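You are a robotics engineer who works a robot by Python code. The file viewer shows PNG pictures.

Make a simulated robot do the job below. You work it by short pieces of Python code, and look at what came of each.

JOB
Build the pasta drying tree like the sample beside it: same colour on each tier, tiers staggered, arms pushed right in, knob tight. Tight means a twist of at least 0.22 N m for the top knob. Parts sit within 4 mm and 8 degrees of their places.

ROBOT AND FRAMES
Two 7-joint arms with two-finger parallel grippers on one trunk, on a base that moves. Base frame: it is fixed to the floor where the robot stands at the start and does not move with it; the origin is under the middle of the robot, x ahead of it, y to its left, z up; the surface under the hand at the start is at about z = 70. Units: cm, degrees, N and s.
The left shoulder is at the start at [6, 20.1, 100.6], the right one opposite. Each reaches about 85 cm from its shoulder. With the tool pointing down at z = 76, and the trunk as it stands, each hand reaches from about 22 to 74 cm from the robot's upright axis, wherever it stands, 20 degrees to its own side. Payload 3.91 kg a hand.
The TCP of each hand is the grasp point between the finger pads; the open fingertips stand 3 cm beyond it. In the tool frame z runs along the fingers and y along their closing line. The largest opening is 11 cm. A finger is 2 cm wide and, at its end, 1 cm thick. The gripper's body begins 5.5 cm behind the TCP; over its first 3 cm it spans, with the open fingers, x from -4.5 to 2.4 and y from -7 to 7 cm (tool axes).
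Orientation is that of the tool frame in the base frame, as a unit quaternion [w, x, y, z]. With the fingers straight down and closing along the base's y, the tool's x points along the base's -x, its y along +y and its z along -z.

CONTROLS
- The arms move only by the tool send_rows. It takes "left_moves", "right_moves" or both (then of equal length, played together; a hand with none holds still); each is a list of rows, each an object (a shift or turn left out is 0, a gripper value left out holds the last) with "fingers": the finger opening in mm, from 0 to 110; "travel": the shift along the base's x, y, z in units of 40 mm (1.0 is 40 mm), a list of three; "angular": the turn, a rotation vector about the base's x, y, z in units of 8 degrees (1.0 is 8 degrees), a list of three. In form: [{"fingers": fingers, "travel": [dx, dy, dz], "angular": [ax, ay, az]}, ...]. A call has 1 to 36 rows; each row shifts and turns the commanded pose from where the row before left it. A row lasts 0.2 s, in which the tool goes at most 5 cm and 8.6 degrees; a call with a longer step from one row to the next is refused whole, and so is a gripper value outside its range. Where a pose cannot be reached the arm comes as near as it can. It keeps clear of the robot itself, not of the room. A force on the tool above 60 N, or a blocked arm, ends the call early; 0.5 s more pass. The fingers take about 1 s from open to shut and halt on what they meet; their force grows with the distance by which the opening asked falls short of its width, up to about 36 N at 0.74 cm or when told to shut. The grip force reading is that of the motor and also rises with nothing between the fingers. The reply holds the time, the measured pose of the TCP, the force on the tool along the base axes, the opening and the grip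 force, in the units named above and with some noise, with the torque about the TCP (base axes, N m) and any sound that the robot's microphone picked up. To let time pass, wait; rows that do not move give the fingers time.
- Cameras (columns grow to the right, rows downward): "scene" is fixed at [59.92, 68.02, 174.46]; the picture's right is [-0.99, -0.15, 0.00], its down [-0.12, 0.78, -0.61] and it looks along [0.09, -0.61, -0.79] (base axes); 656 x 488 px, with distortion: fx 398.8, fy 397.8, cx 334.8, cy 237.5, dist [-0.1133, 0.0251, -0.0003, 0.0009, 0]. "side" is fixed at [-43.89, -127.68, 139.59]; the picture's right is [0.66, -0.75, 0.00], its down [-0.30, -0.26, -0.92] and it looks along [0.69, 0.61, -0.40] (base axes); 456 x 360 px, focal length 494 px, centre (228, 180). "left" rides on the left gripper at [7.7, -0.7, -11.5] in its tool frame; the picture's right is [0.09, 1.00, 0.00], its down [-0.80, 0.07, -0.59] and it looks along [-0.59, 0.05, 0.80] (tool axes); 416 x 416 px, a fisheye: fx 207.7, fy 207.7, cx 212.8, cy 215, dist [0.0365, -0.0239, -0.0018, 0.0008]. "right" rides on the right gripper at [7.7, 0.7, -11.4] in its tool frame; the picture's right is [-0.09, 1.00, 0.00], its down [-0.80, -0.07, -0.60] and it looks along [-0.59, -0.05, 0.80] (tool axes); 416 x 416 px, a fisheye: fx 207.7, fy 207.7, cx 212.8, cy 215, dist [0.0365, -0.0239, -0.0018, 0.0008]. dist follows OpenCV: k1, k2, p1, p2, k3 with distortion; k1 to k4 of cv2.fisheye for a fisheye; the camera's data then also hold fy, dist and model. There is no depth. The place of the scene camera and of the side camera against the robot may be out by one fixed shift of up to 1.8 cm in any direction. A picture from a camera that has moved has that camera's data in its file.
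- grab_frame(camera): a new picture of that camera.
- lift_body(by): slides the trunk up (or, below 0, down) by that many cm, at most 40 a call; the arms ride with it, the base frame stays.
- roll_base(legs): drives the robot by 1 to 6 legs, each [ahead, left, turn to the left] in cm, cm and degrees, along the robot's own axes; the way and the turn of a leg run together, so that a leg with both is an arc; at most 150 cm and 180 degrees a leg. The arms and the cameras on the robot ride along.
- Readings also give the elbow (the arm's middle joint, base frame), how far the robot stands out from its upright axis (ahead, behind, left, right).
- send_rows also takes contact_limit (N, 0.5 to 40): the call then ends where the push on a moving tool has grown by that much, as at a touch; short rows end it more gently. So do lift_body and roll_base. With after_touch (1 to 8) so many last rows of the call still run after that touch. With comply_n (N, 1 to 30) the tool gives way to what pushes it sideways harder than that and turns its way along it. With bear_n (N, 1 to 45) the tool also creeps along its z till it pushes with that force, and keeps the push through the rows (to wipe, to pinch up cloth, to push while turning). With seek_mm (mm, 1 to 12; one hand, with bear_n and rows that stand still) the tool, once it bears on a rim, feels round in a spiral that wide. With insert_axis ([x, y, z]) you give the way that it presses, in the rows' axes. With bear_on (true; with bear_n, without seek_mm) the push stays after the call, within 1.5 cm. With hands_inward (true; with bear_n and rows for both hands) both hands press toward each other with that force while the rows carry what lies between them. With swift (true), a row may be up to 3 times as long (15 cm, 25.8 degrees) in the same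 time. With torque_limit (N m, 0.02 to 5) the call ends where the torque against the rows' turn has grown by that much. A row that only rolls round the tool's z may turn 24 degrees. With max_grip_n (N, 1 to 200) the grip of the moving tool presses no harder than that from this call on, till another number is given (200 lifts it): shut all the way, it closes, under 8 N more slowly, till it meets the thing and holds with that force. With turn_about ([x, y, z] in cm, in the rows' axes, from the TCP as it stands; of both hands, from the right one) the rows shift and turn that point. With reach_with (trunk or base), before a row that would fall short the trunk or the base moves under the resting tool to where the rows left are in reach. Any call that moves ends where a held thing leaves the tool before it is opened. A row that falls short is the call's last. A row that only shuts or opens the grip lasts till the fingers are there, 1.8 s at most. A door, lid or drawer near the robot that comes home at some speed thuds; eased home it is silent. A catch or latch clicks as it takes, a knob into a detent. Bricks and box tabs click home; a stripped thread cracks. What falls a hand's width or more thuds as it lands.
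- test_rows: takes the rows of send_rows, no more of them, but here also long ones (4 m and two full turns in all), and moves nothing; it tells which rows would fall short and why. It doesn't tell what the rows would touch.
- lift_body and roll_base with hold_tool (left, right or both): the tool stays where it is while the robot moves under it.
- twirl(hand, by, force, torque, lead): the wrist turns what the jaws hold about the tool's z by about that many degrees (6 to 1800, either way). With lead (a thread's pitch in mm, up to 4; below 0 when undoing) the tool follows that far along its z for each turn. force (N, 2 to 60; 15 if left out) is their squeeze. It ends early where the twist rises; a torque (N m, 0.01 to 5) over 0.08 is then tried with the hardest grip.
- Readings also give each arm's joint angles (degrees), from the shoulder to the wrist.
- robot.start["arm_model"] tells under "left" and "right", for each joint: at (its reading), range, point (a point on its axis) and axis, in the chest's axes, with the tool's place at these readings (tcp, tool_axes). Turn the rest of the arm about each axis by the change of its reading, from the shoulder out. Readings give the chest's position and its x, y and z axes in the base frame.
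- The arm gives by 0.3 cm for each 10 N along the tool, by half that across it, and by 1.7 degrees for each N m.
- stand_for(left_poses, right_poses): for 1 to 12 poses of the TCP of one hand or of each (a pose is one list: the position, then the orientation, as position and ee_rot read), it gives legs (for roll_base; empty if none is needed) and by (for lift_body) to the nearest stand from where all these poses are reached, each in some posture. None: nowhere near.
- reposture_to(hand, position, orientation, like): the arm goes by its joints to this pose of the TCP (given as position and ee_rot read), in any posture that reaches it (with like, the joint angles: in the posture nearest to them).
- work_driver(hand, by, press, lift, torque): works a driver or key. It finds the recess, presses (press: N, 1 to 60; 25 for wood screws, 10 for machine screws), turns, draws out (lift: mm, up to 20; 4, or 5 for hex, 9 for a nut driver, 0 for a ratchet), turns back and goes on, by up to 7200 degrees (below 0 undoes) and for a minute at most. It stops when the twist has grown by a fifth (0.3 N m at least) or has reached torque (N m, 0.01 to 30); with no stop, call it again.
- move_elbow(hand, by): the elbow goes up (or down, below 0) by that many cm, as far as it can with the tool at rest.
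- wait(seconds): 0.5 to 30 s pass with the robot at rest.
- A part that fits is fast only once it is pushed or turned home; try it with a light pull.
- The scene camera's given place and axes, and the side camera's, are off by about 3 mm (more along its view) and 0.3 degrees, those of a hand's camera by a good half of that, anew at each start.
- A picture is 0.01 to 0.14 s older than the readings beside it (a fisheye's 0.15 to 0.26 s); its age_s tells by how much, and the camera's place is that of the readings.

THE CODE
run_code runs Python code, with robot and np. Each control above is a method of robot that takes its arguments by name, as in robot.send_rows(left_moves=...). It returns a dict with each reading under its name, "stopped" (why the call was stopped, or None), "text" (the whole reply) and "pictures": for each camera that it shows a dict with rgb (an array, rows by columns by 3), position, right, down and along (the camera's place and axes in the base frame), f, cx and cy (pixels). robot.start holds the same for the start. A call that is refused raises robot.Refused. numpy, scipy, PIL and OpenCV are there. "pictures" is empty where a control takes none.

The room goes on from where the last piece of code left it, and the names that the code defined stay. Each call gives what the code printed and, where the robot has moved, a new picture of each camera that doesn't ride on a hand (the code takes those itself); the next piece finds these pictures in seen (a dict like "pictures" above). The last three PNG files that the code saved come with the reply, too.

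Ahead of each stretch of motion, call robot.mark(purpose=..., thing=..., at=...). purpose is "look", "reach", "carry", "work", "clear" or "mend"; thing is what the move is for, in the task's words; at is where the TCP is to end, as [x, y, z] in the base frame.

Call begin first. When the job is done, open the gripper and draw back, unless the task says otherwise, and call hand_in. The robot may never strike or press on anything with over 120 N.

Request:
begin()

```text
The code runs in /workdir/runs/start0.
clock: 0.0
left_position: [44.14, -6.51, 103.3]
left_ee_rot: [0.0, 0.001, 1.0, 0.0]
left_wrist_force: [0.2, 0.3, 0.0]
left_ft_torque: [0.0, 0.01, 0.0]
left_finger_gap: 11.0
left_gripper_force: 0.1
left_joint angles: [-43.9, 40.4, -5.1, 74.5, -12.3, 78.5, 43.5]
left_elbow: [21.64, 14.75, 130.12]
right_position: [29.23, -41.0, 99.6]
right_ee_rot: [-0.002, 0.0, 1.0, 0.001]
right_wrist_force: [-0.4, -0.3, 0.3]
right_ft_torque: [0.01, 0.01, 0.02]
right_finger_gap: 11.01
right_gripper_force: 0.1
right_joint angles: [21.8, -6.4, -6.4, 111.4, -20.0, 66.4, -21.5]
right_elbow: [2.66, -30.44, 132.56]
trunk travel left (down, up): [-45.0, 14.0]
robot x, y, heading: [-0.1, 0.16, 0.2]
stands out: [49.4, 28.7, 29.8, 48.0]
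chest position: [0.23, -0.08, 100.61]
chest axes: [[1.0, 0.0, -0.0013], [0.0, 1.0, 0.0011], [0.0013, -0.0011, 1.0]]
at 0 s; pictures: scene, side
```

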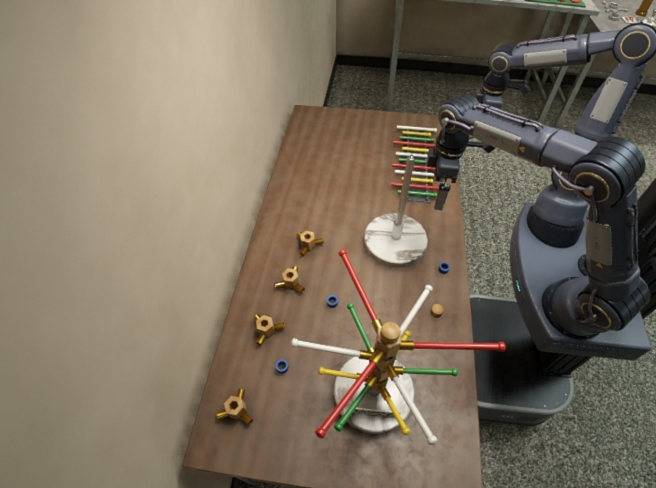

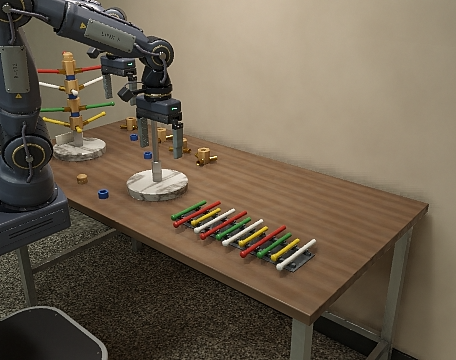

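```python
import cv2, numpy as np, json
from PIL import Image
print(robot.start.keys())
for k,v in robot.start.items():
    if k not in('pictures','text','arm_model'): print(k,v)
print(robot.start['arm_model'])
for c,p in robot.start['pictures'].items():
    print(c,{k:(v if k!='rgb' else v.shape) for k,v in p.items()})
def save(img,name,crop=None,s=1):
    if crop: img=img[crop[1]:crop[3],crop[0]:crop[2]]
    if s!=1: img=cv2.resize(img,None,fx=s,fy=s,interpolation=cv2.INTER_CUBIC)
    Image.fromarray(img).save(name)
P=robot.start['pictures']
save(P['scene']['rgb'],'a.png',(190,100,520,488),3.5)
r=robot.grab_frame(camera='left'); print(r.keys()); L0=r['pictures']['left']
print({k:(v if k!='rgb' else v.shape) for k,v in L0.items()})
R0=robot.grab_frame(camera='right')['pictures']['right']
save(L0['rgb'],'b.png',s=2.5); save(R0['rgb'],'c.png',s=2.5)
```

```text
dict_keys(['stopped', 'text', 'clock', 'left_position', 'left_ee_rot', 'left_wrist_force', 'left_ft_torque', 'left_finger_gap', 'left_gripper_force', 'left_joint angles', 'left_elbow', 'right_position', 'right_ee_rot', 'right_wrist_force', 'right_ft_torque', 'right_finger_gap', 'right_gripper_force', 'right_joint angles', 'right_elbow', 'trunk travel left (down, up)', 'robot x, y, heading', 'stands out', 'chest position', 'chest axes', 'pictures', 'arm_model'])
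stopped None
clock 0.0
left_position [44.14, -6.51, 103.3]
left_ee_rot [0.0, 0.001, 1.0, 0.0]
left_wrist_force [0.2, 0.3, 0.0]
left_ft_torque [0.0, 0.01, 0.0]
left_finger_gap 11.0
left_gripper_force 0.1
left_joint angles [-43.9, 40.4, -5.1, 74.5, -12.3, 78.5, 43.5]
left_elbow [21.64, 14.75, 130.12]
right_position [29.23, -41.0, 99.6]
right_ee_rot [-0.002, 0.0, 1.0, 0.001]
right_wrist_force [-0.4, -0.3, 0.3]
right_ft_torque [0.01, 0.01, 0.02]
right_finger_gap 11.01
right_gripper_force 0.1
right_joint angles [21.8, -6.4, -6.4, 111.4, -20.0, 66.4, -21.5]
right_elbow [2.66, -30.44, 132.56]
trunk travel left (down, up) [-45.0, 14.0]
robot x, y, heading [-0.1, 0.16, 0.2]
stands out [49.4, 28.7, 29.8, 48.0]
chest position [0.23, -0.08, 100.61]
chest axes [[1.0, 0.0, -0.0013], [0.0, 1.0, 0.0011], [0.0013, -0.0011, 1.0]]
{'left': {'at': [-43.88, 40.37, -5.09, 74.47, -12.28, 78.53, 43.49], 'range': [[-129.0, 129.0], [-84.0, 118.0], [-147.0, 147.0], [2.0, 152.0], [-164.0, 164.0], [-115.0, 115.0], [-172.0, 172.0]], 'point': [[5.89, 14.71, -15.1], [5.87, 20.25, 0.01], [10.59, 18.63, 8.83], [21.61, 14.85, 29.43], [28.71, 8.12, 27.46], [43.81, -6.2, 23.29], [43.82, -6.2, 16.29]], 'axis': [[-0.0012, 0.3439, 0.939], [0.6935, 0.6768, -0.247], [-0.4657, 0.1596, -0.8704], [0.642, 0.7379, -0.2082], [-0.7115, 0.6746, 0.1969], [0.6881, 0.7256, 0.0004], [-0.0018, 0.0012, 1.0]], 'slides': [False, False, False, False, False, False, False], 'tcp': [43.84, -6.22, 2.79], 'tool_axes': [[-1.0, -0.0001, -0.0018], [-0.0001, 1.0, -0.0012], [0.0018, -0.0012, -1.0]]}, 'right': {'at': [21.77, -6.39, -6.42, 111.4, -20.03, 66.45, -21.51], 'range': [[-129.0, 129.0], [-84.0, 118.0], [-147.0, 147.0], [2.0, 152.0], [-164.0, 164.0], [-115.0, 115.0], [-172.0, 172.0]], 'point': [[5.89, -14.53, -15.07], [5.87, -20.03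, 0.05], [4.81, -23.09, 9.66], [2.34, -30.21, 32.09], [10.86, -33.57, 28.12], [28.96, -40.71, 19.68], [28.98, -40.72, 12.68]], 'axis': [[0.0012, 0.3419, -0.9397], [0.3704, 0.8727, 0.318], [-0.1045, -0.301, 0.9479], [0.4713, 0.8243, 0.3138], [0.8535, -0.3366, -0.3978], [0.3667, 0.9303, -0.0005], [0.0016, -0.0012, -1.0]], 'slides': [False, False, False, False, False, False, False], 'tcp': [29.0, -40.74, -0.82], 'tool_axes': [[-1.0, 0.0001, -0.0016], [0.0001, 1.0, -0.0012], [0.0016, -0.0012, -1.0]]}}
scene {'position': array([ 59.92,  68.02, 174.46]), 'right': array([-0.9885, -0.1512,  0.    ]), 'down': array([-0.1194,  0.7802, -0.6141]), 'along': array([ 0.0929, -0.607 , -0.7892]), 'f': 398.8, 'cx': 334.8, 'cy': 237.5, 'fy': 397.8, 'dist': array([-0.1133,  0.0251, -0.0003,  0.0009,  0.    ]), 'model': 'radial', 'age_s': 0.025, 'rgb': (488, 656, 3)}
right {'position': array([ 21.46, -40.24, 111.15]), 'right': array([ 0.0884,  0.9961, -0.    ]), 'down': array([ 0.8008, -0.0711,  0.5947]), 'along': array([ 0.5924, -0.0525, -0.8039]), 'f': 207.7, 'cx': 212.8, 'cy': 215.0, 'fy': 207.7, 'dist': array([ 0.0365, -0.0239, -0.0018,  0.0008]), 'model': 'fisheye', 'age_s': 0.204, 'rgb': (416, 416, 3)}
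left {'position': array([ 36.32,  -7.31, 114.75]), 'right': array([-0.0891,  0.996 ,  0.0028]), 'down': array([0.8022, 0.0701, 0.5929]), 'along': array([ 0.5904,  0.0551, -0.8053]), 'f': 207.7, 'cx': 212.8, 'cy': 215.0, 'fy': 207.7, 'dist': array([ 0.0365, -0.0239, -0.0018,  0.0008]), 'model': 'fisheye', 'age_s': 0.242, 'rgb': (416, 416, 3)}
side {'position': array([ -43.89, -127.68,  139.59]), 'right': array([ 0.6644, -0.7474,  0.    ]), 'down': array([-0.298 , -0.2649, -0.9171]), 'along': array([ 0.6854,  0.6093, -0.3987]), 'f': 494.5, 'cx': 228.0, 'cy': 180.0, 'age_s': 0.014, 'rgb': (360, 456, 3)}
dict_keys(['stopped', 'text', 'taken', 'pictures'])
{'position': array([ 36.32,  -7.31, 114.75]), 'right': array([-0.0891,  0.996 ,  0.0028]), 'down': array([0.8022, 0.0701, 0.5929]), 'along': array([ 0.5904,  0.0551, -0.8053]), 'f': 207.7, 'cx': 212.8, 'cy': 215.0, 'fy': 207.7, 'dist': array([ 0.0365, -0.0239, -0.0018,  0.0008]), 'model': 'fisheye', 'age_s': 0.242, 'rgb': (416, 416, 3)}
at 0 s; pictures: a.png, b.png, c.png
```

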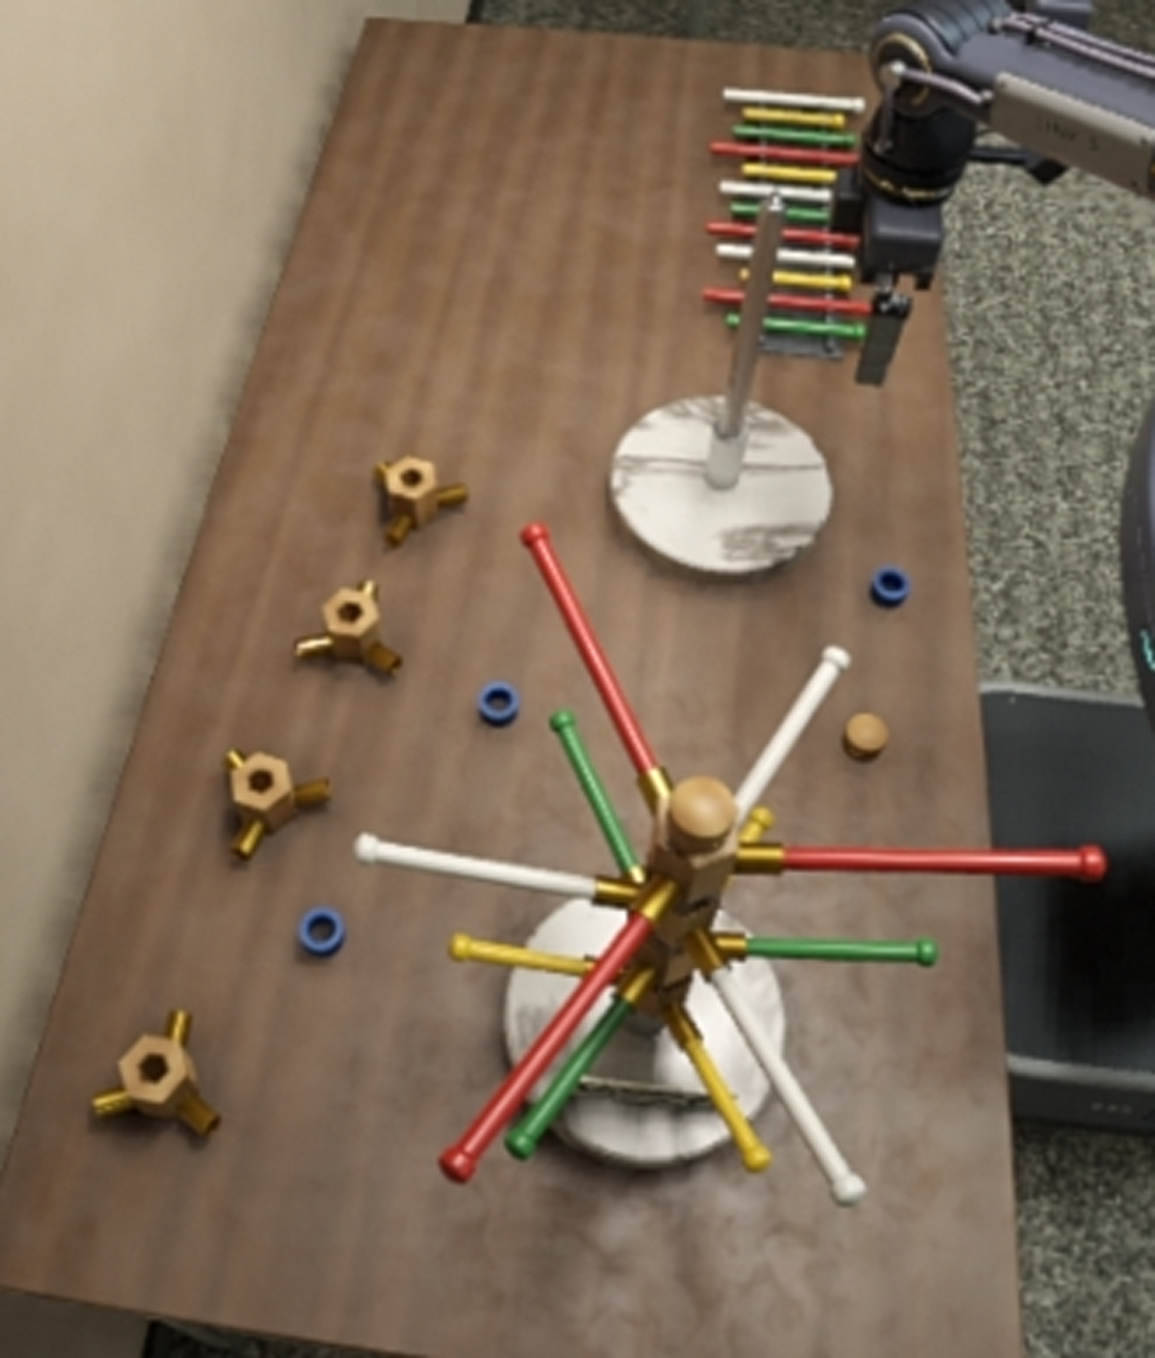

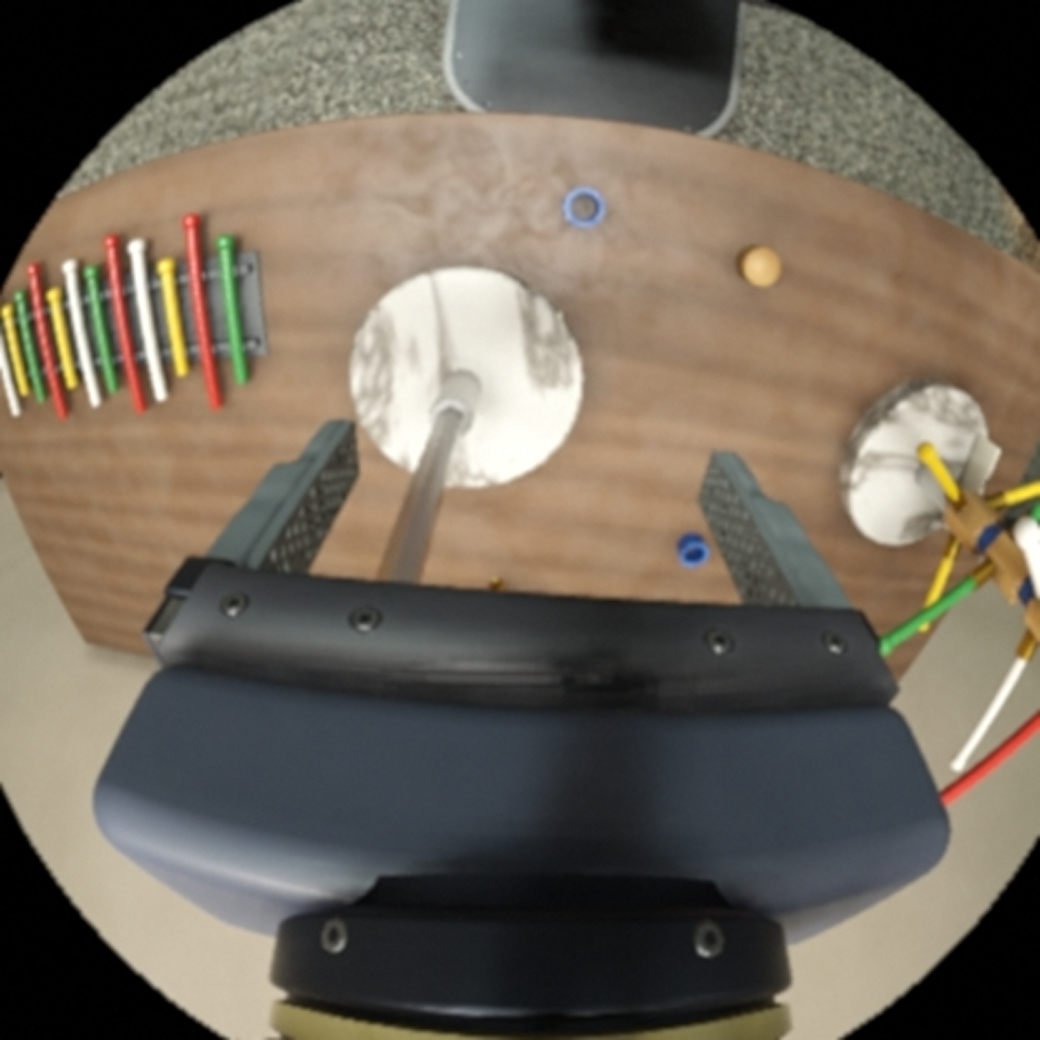

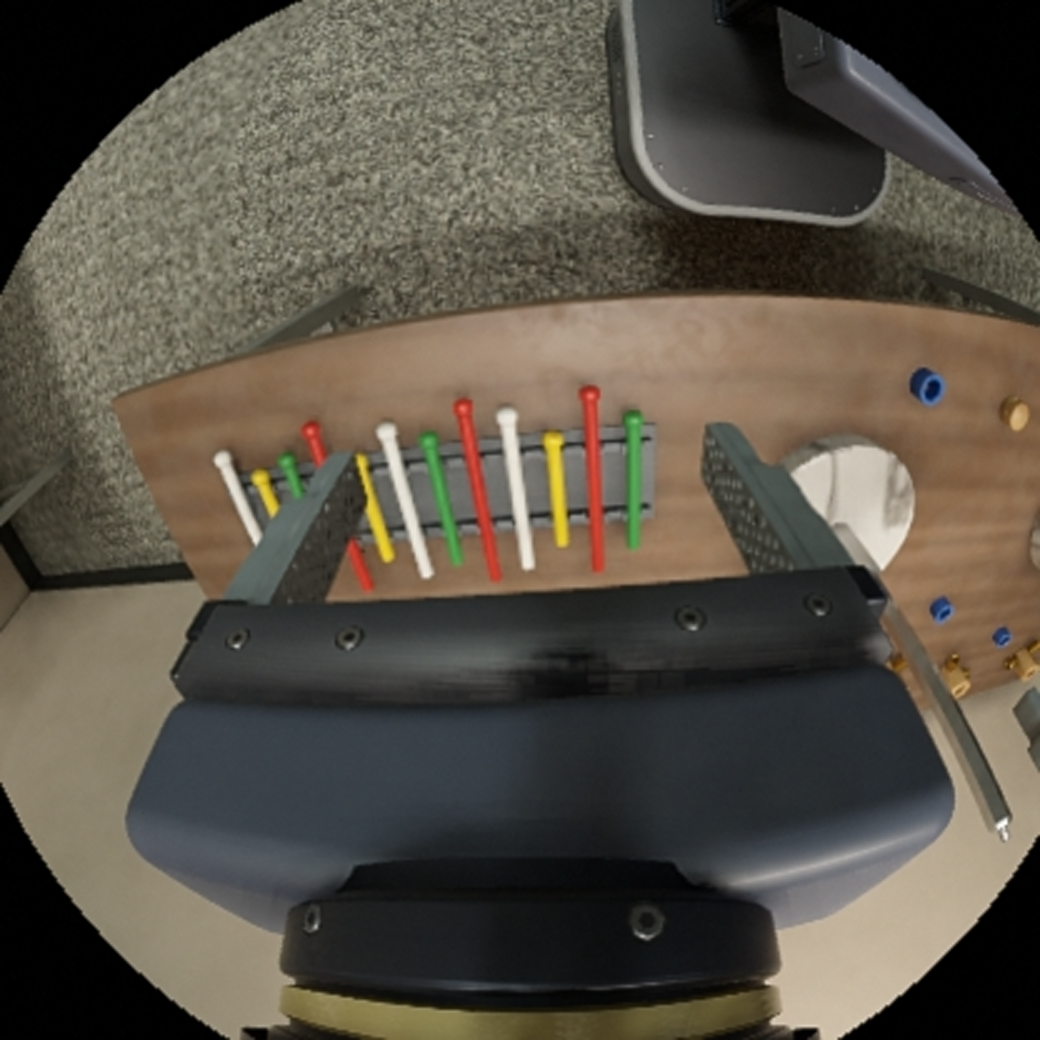

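```python
def grab(cam,n=6):
    acc=None
    for i in range(n):
        p=robot.grab_frame(camera=cam)['pictures'][cam]
        acc=p['rgb'].astype(np.float32) if acc is None else acc+p['rgb']
    p=dict(p); p['rgb']=np.clip(acc/n+.5,0,255).astype(np.uint8); return p
S0=grab('scene',10); D0=grab('side',10); L0=grab('left',8); R0=grab('right',8)
def view(p,name,crop=None,s=4,grid=20,pts=None,lines=None):
    img=p['rgb'] if isinstance(p,dict) else p
    if crop is None: crop=(0,0,img.shape[1],img.shape[0])
    crop=[int(round(c)) for c in crop]
    x0,y0,x1,y1=crop
    x0=max(x0,0);y0=max(y0,0);x1=min(x1,img.shape[1]);y1=min(y1,img.shape[0])
    im=cv2.resize(img[y0:y1,x0:x1],None,fx=s,fy=s,interpolation=cv2.INTER_CUBIC).copy()
    f=lambda u,v:(int(round((u-x0+.5)*s-.5)),int(round((v-y0+.5)*s-.5)))
    if grid:
        for u in range((x0//grid+1)*grid,x1,grid):
            X=f(u,0)[0]; cv2.line(im,(X,0),(X,8),(0,255,255),1); cv2.putText(im,str(u),(X-12,22),0,.42,(0,255,255),1)
        for v in range((y0//grid+1)*grid,y1,grid):
            Y=f(0,v)[1]; cv2.line(im,(0,Y),(8,Y),(0,255,255),1); cv2.putText(im,str(v),(10,Y+4),0,.42,(0,255,255),1)
        for u in range((x0//grid+1)*grid,x1,grid):
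            for v in range((y0//grid+1)*grid,y1,grid):
                cv2.circle(im,f(u,v),1,(0,255,255),-1)
    if pts is not None:
        for q in pts: cv2.drawMarker(im,f(*q),(255,0,255),cv2.MARKER_CROSS,9,1)
    if lines is not None:
        for l in lines:
            for a,b in zip(l[:-1],l[1:]): cv2.line(im,f(*a),f(*b),(255,0,255),1,cv2.LINE_AA)
    if name: Image.fromarray(im).save(name)
    return im
view(D0,'a.png',(20,35,240,215),6)
view(D0,'b.png',(150,180,340,290),7)
view(S0,'c.png',(280,240,520,460),5)
```

```text
at 0 s; pictures: a.png, b.png, c.png
```

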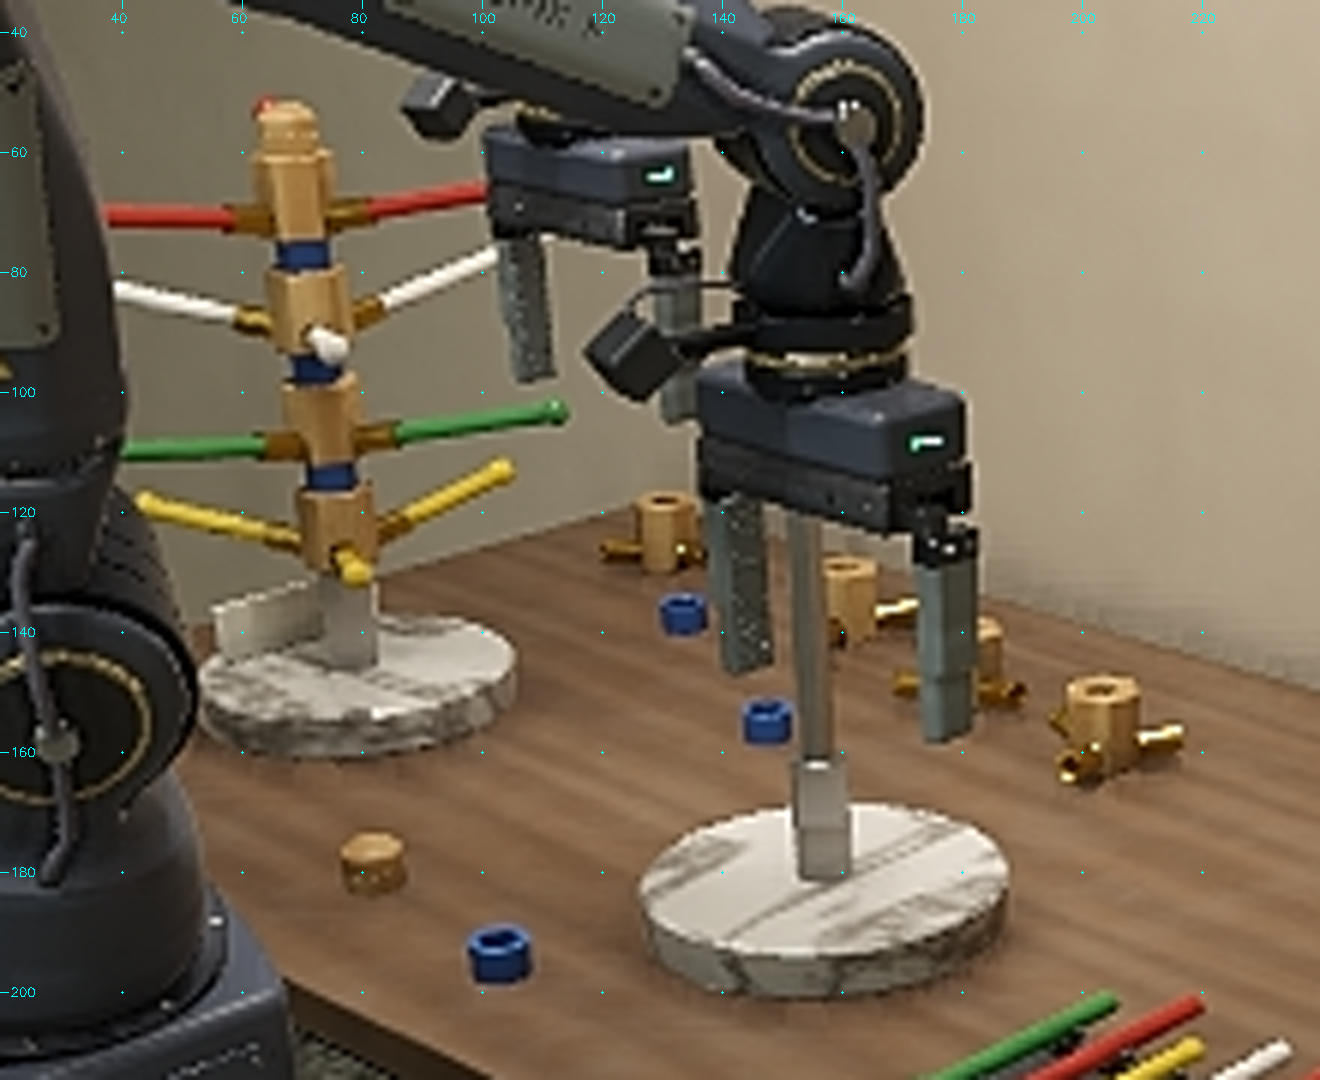

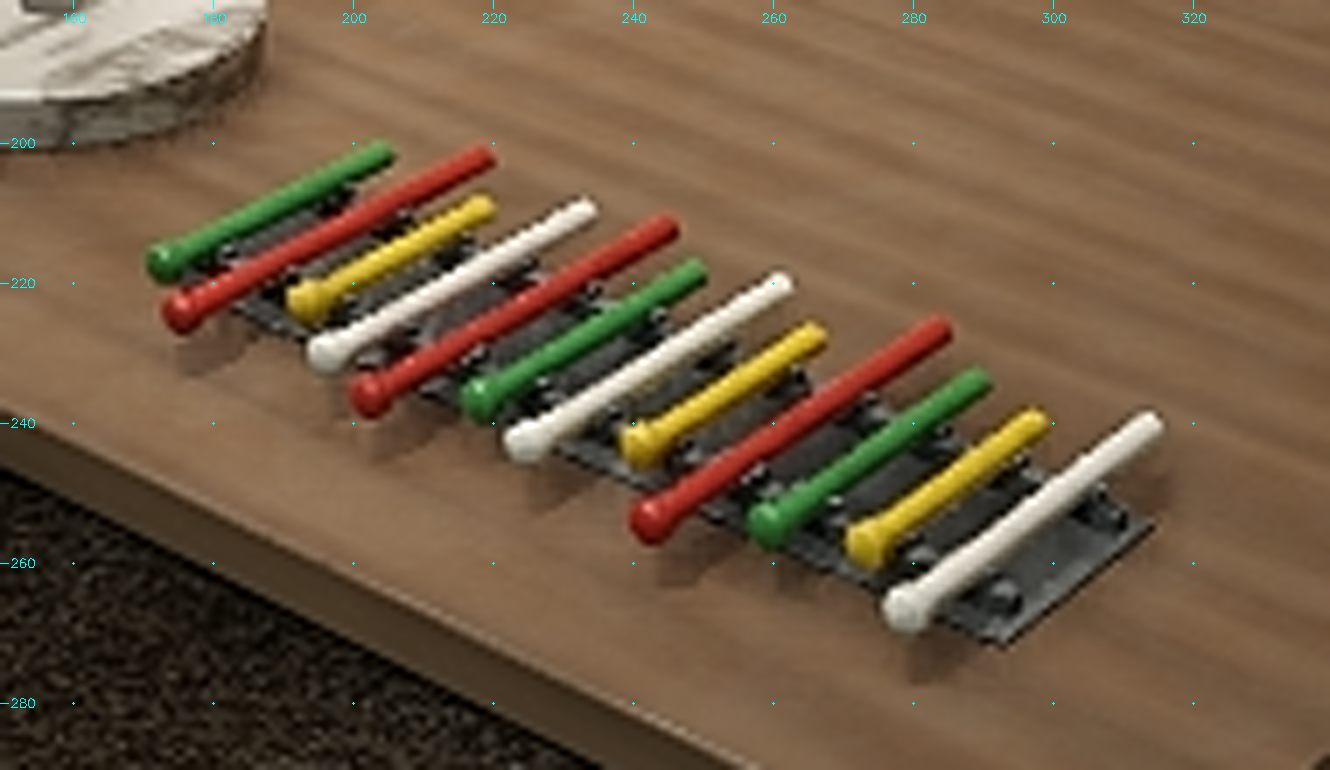

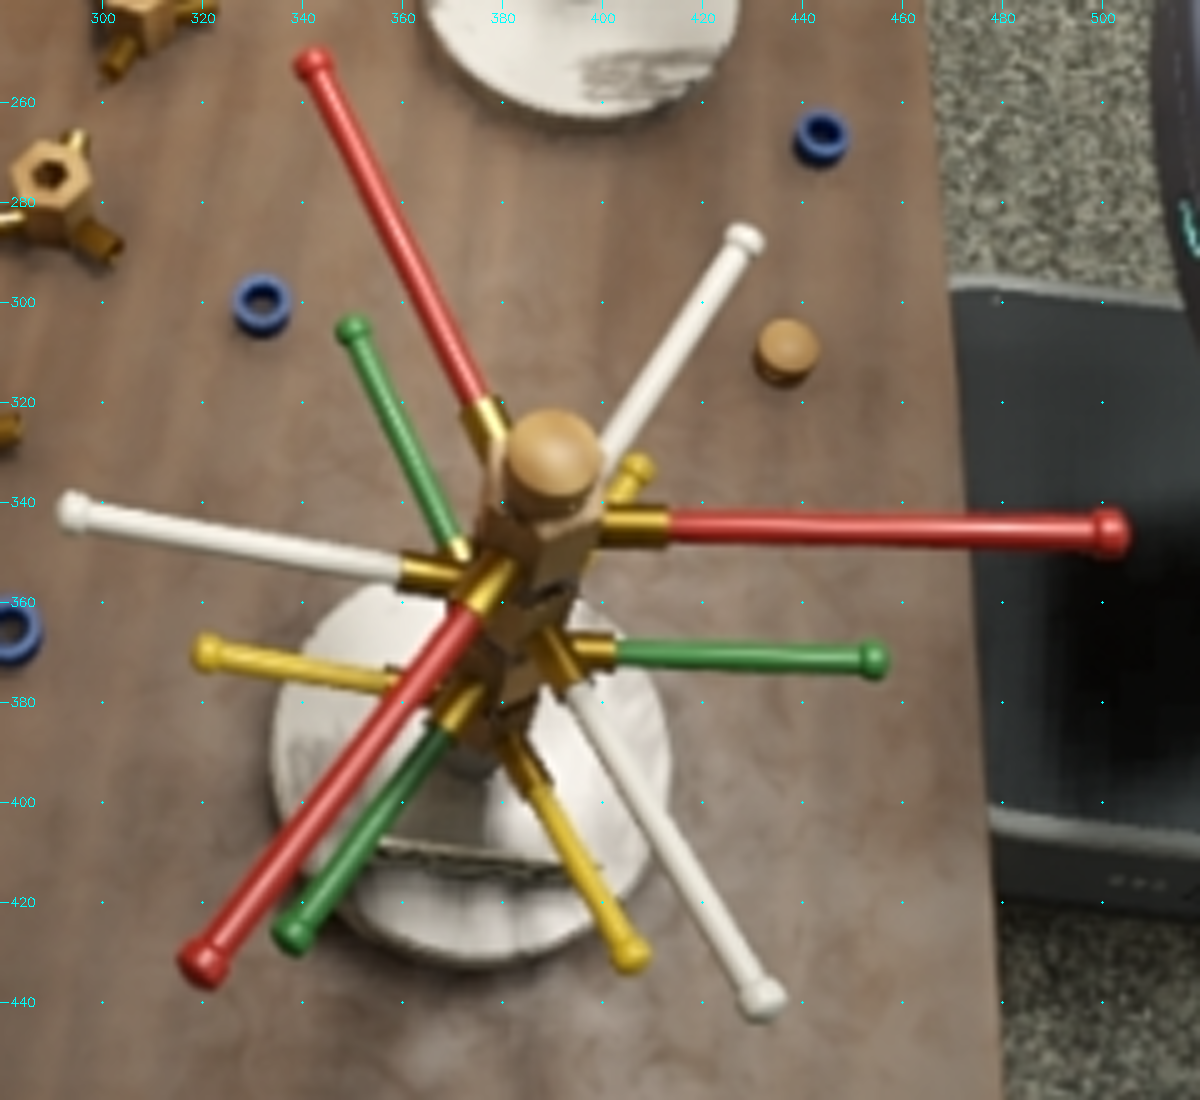

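```python
from scipy.spatial.transform import Rotation as Rot
from scipy.optimize import least_squares
def camR(p):
    M=np.array([p['right'],p['down'],p['along']],float)
    U,_,Vt=np.linalg.svd(M); return U@Vt
def proj(p,X):
    X=np.atleast_2d(np.array(X,float)); c=(X-p['position'])@camR(p).T
    fx=p['f']; fy=p.get('fy',fx); m=p.get('model')
    if m=='fisheye':
        r=np.hypot(c[:,0],c[:,1]); th=np.arctan2(r,c[:,2]); k=p['dist']
        td=th*(1+k[0]*th**2+k[1]*th**4+k[2]*th**6+k[3]*th**8); sc=td/np.maximum(r,1e-9)
        x=c[:,0]*sc;y=c[:,1]*sc
    else:
        x=c[:,0]/c[:,2];y=c[:,1]/c[:,2]
        if m=='radial':
            k1,k2,p1,p2,k3=p['dist']; r2=x*x+y*y; f=1+k1*r2+k2*r2*r2+k3*r2**3
            x,y=x*f+2*p1*x*y+p2*(r2+2*x*x), y*f+p1*(r2+2*y*y)+2*p2*x*y
    return np.c_[fx*x+p['cx'],fy*y+p['cy']]
def ray(p,u,v):
    fx=p['f']; fy=p.get('fy',fx); m=p.get('model')
    x=(u-p['cx'])/fx;y=(v-p['cy'])/fy
    if m=='fisheye':
        td=np.hypot(x,y);k=p['dist'];th=td
        for i in range(30):
            f=th*(1+k[0]*th**2+k[1]*th**4+k[2]*th**6+k[3]*th**8)-td
            d=1+3*k[0]*th**2+5*k[1]*th**4+7*k[2]*th**6+9*k[3]*th**8
            th-=f/d
        c=np.array([np.sin(th)*x/max(td,1e-9),np.sin(th)*y/max(td,1e-9),np.cos(th)])
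    else:
        if m=='radial':
            k1,k2,p1,p2,k3=p['dist'];x0,y0=x,y
            for i in range(30):
                r2=x*x+y*y; f=1+k1*r2+k2*r2*r2+k3*r2**3
                x,y=(x0-2*p1*x*y-p2*(r2+2*x*x))/f,(y0-p1*(r2+2*y*y)-2*p2*x*y)/f
        c=np.array([x,y,1]);c/=np.linalg.norm(c)
    return camR(p).T@c
def onz(p,u,v,z):
    d=ray(p,u,v);return p['position']+d*(z-p['position'][2])/d[2]
def tri(obs):
    A=np.zeros((3,3));b=np.zeros(3)
    for p,u,v in obs:
        d=ray(p,u,v);M=np.eye(3)-np.outer(d,d);A+=M;b+=M@p['position']
    X=np.linalg.solve(A,b)
    return X,[np.round(proj(p,X)[0]-[u,v],1).tolist() for p,u,v in obs]
np.set_printoptions(precision=2,suppress=True,linewidth=150)
view(L0,'a.png',(0,60,130,190),9,10)
view(R0,'b.png',(80,140,280,250),6,10)
view(L0,'c.png',(130,60,330,250),6,10)
```

```text
at 0 s; pictures: a.png, b.png, c.png
```

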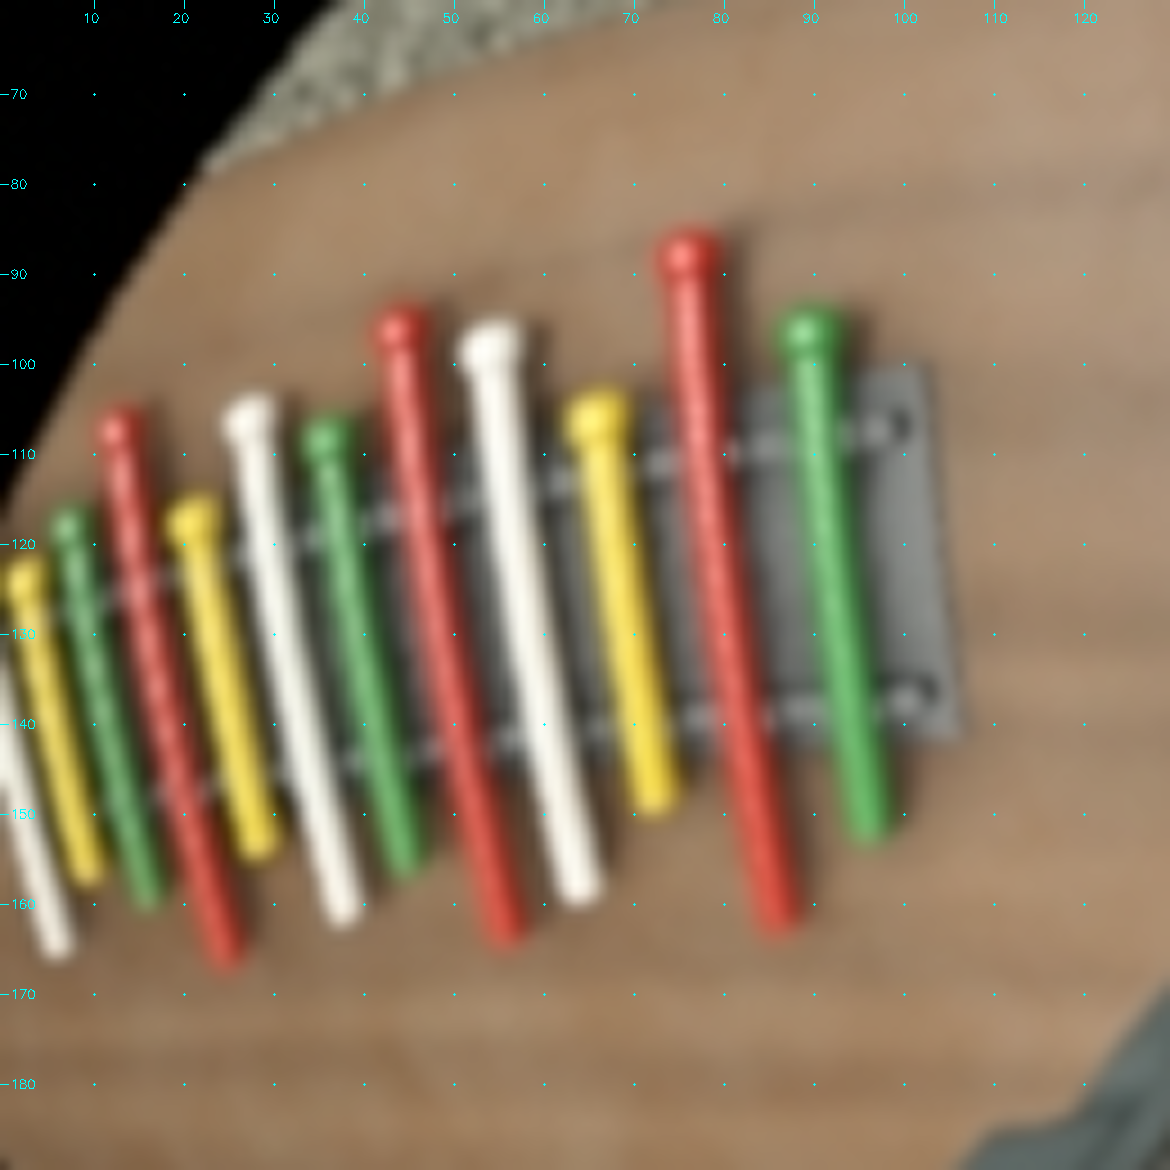

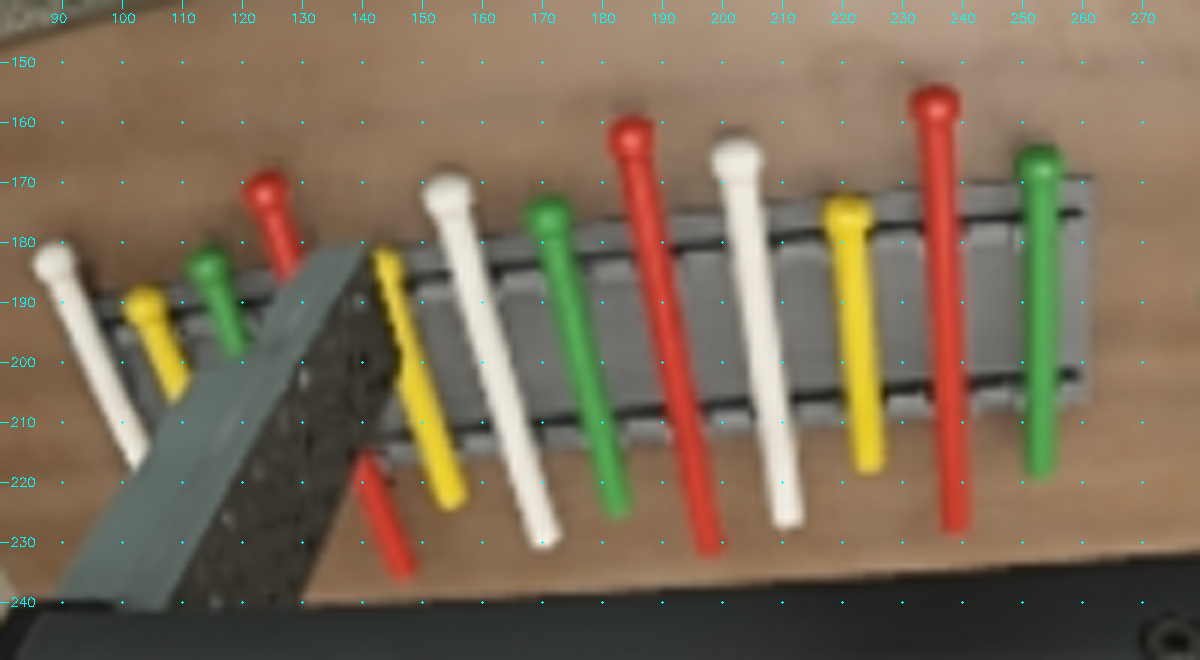

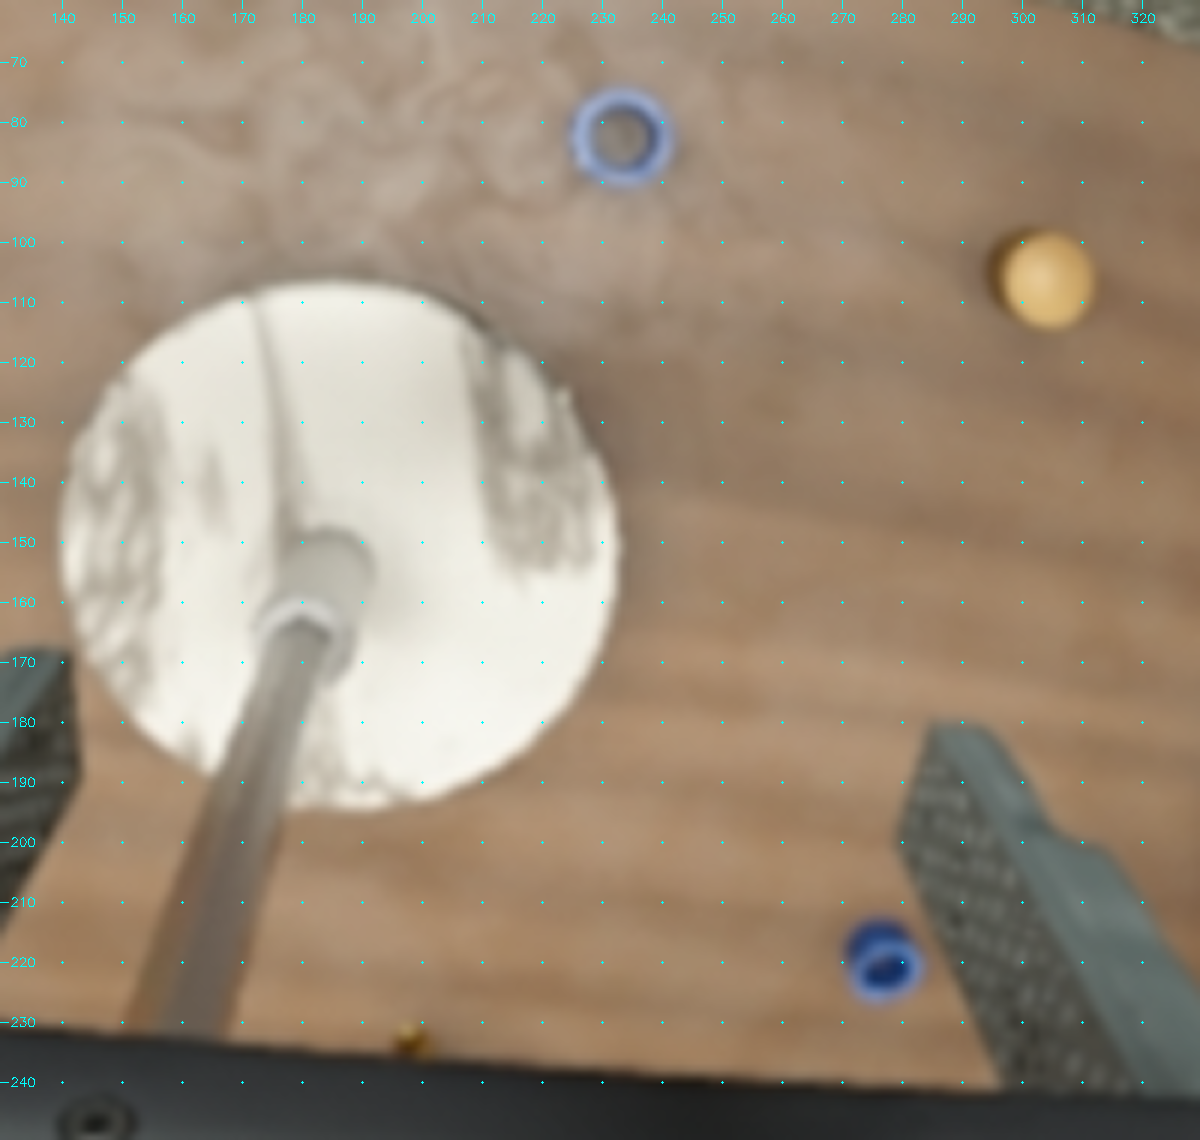

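```python
view(S0,'a.png',(205,215,345,435),6,10)
view(S0,'b.png',(355,115,475,325),6,10)
view(R0,'c.png',(300,130,416,350),6,10)
```

```text
at 0 s; pictures: a.png, b.png, c.png
```

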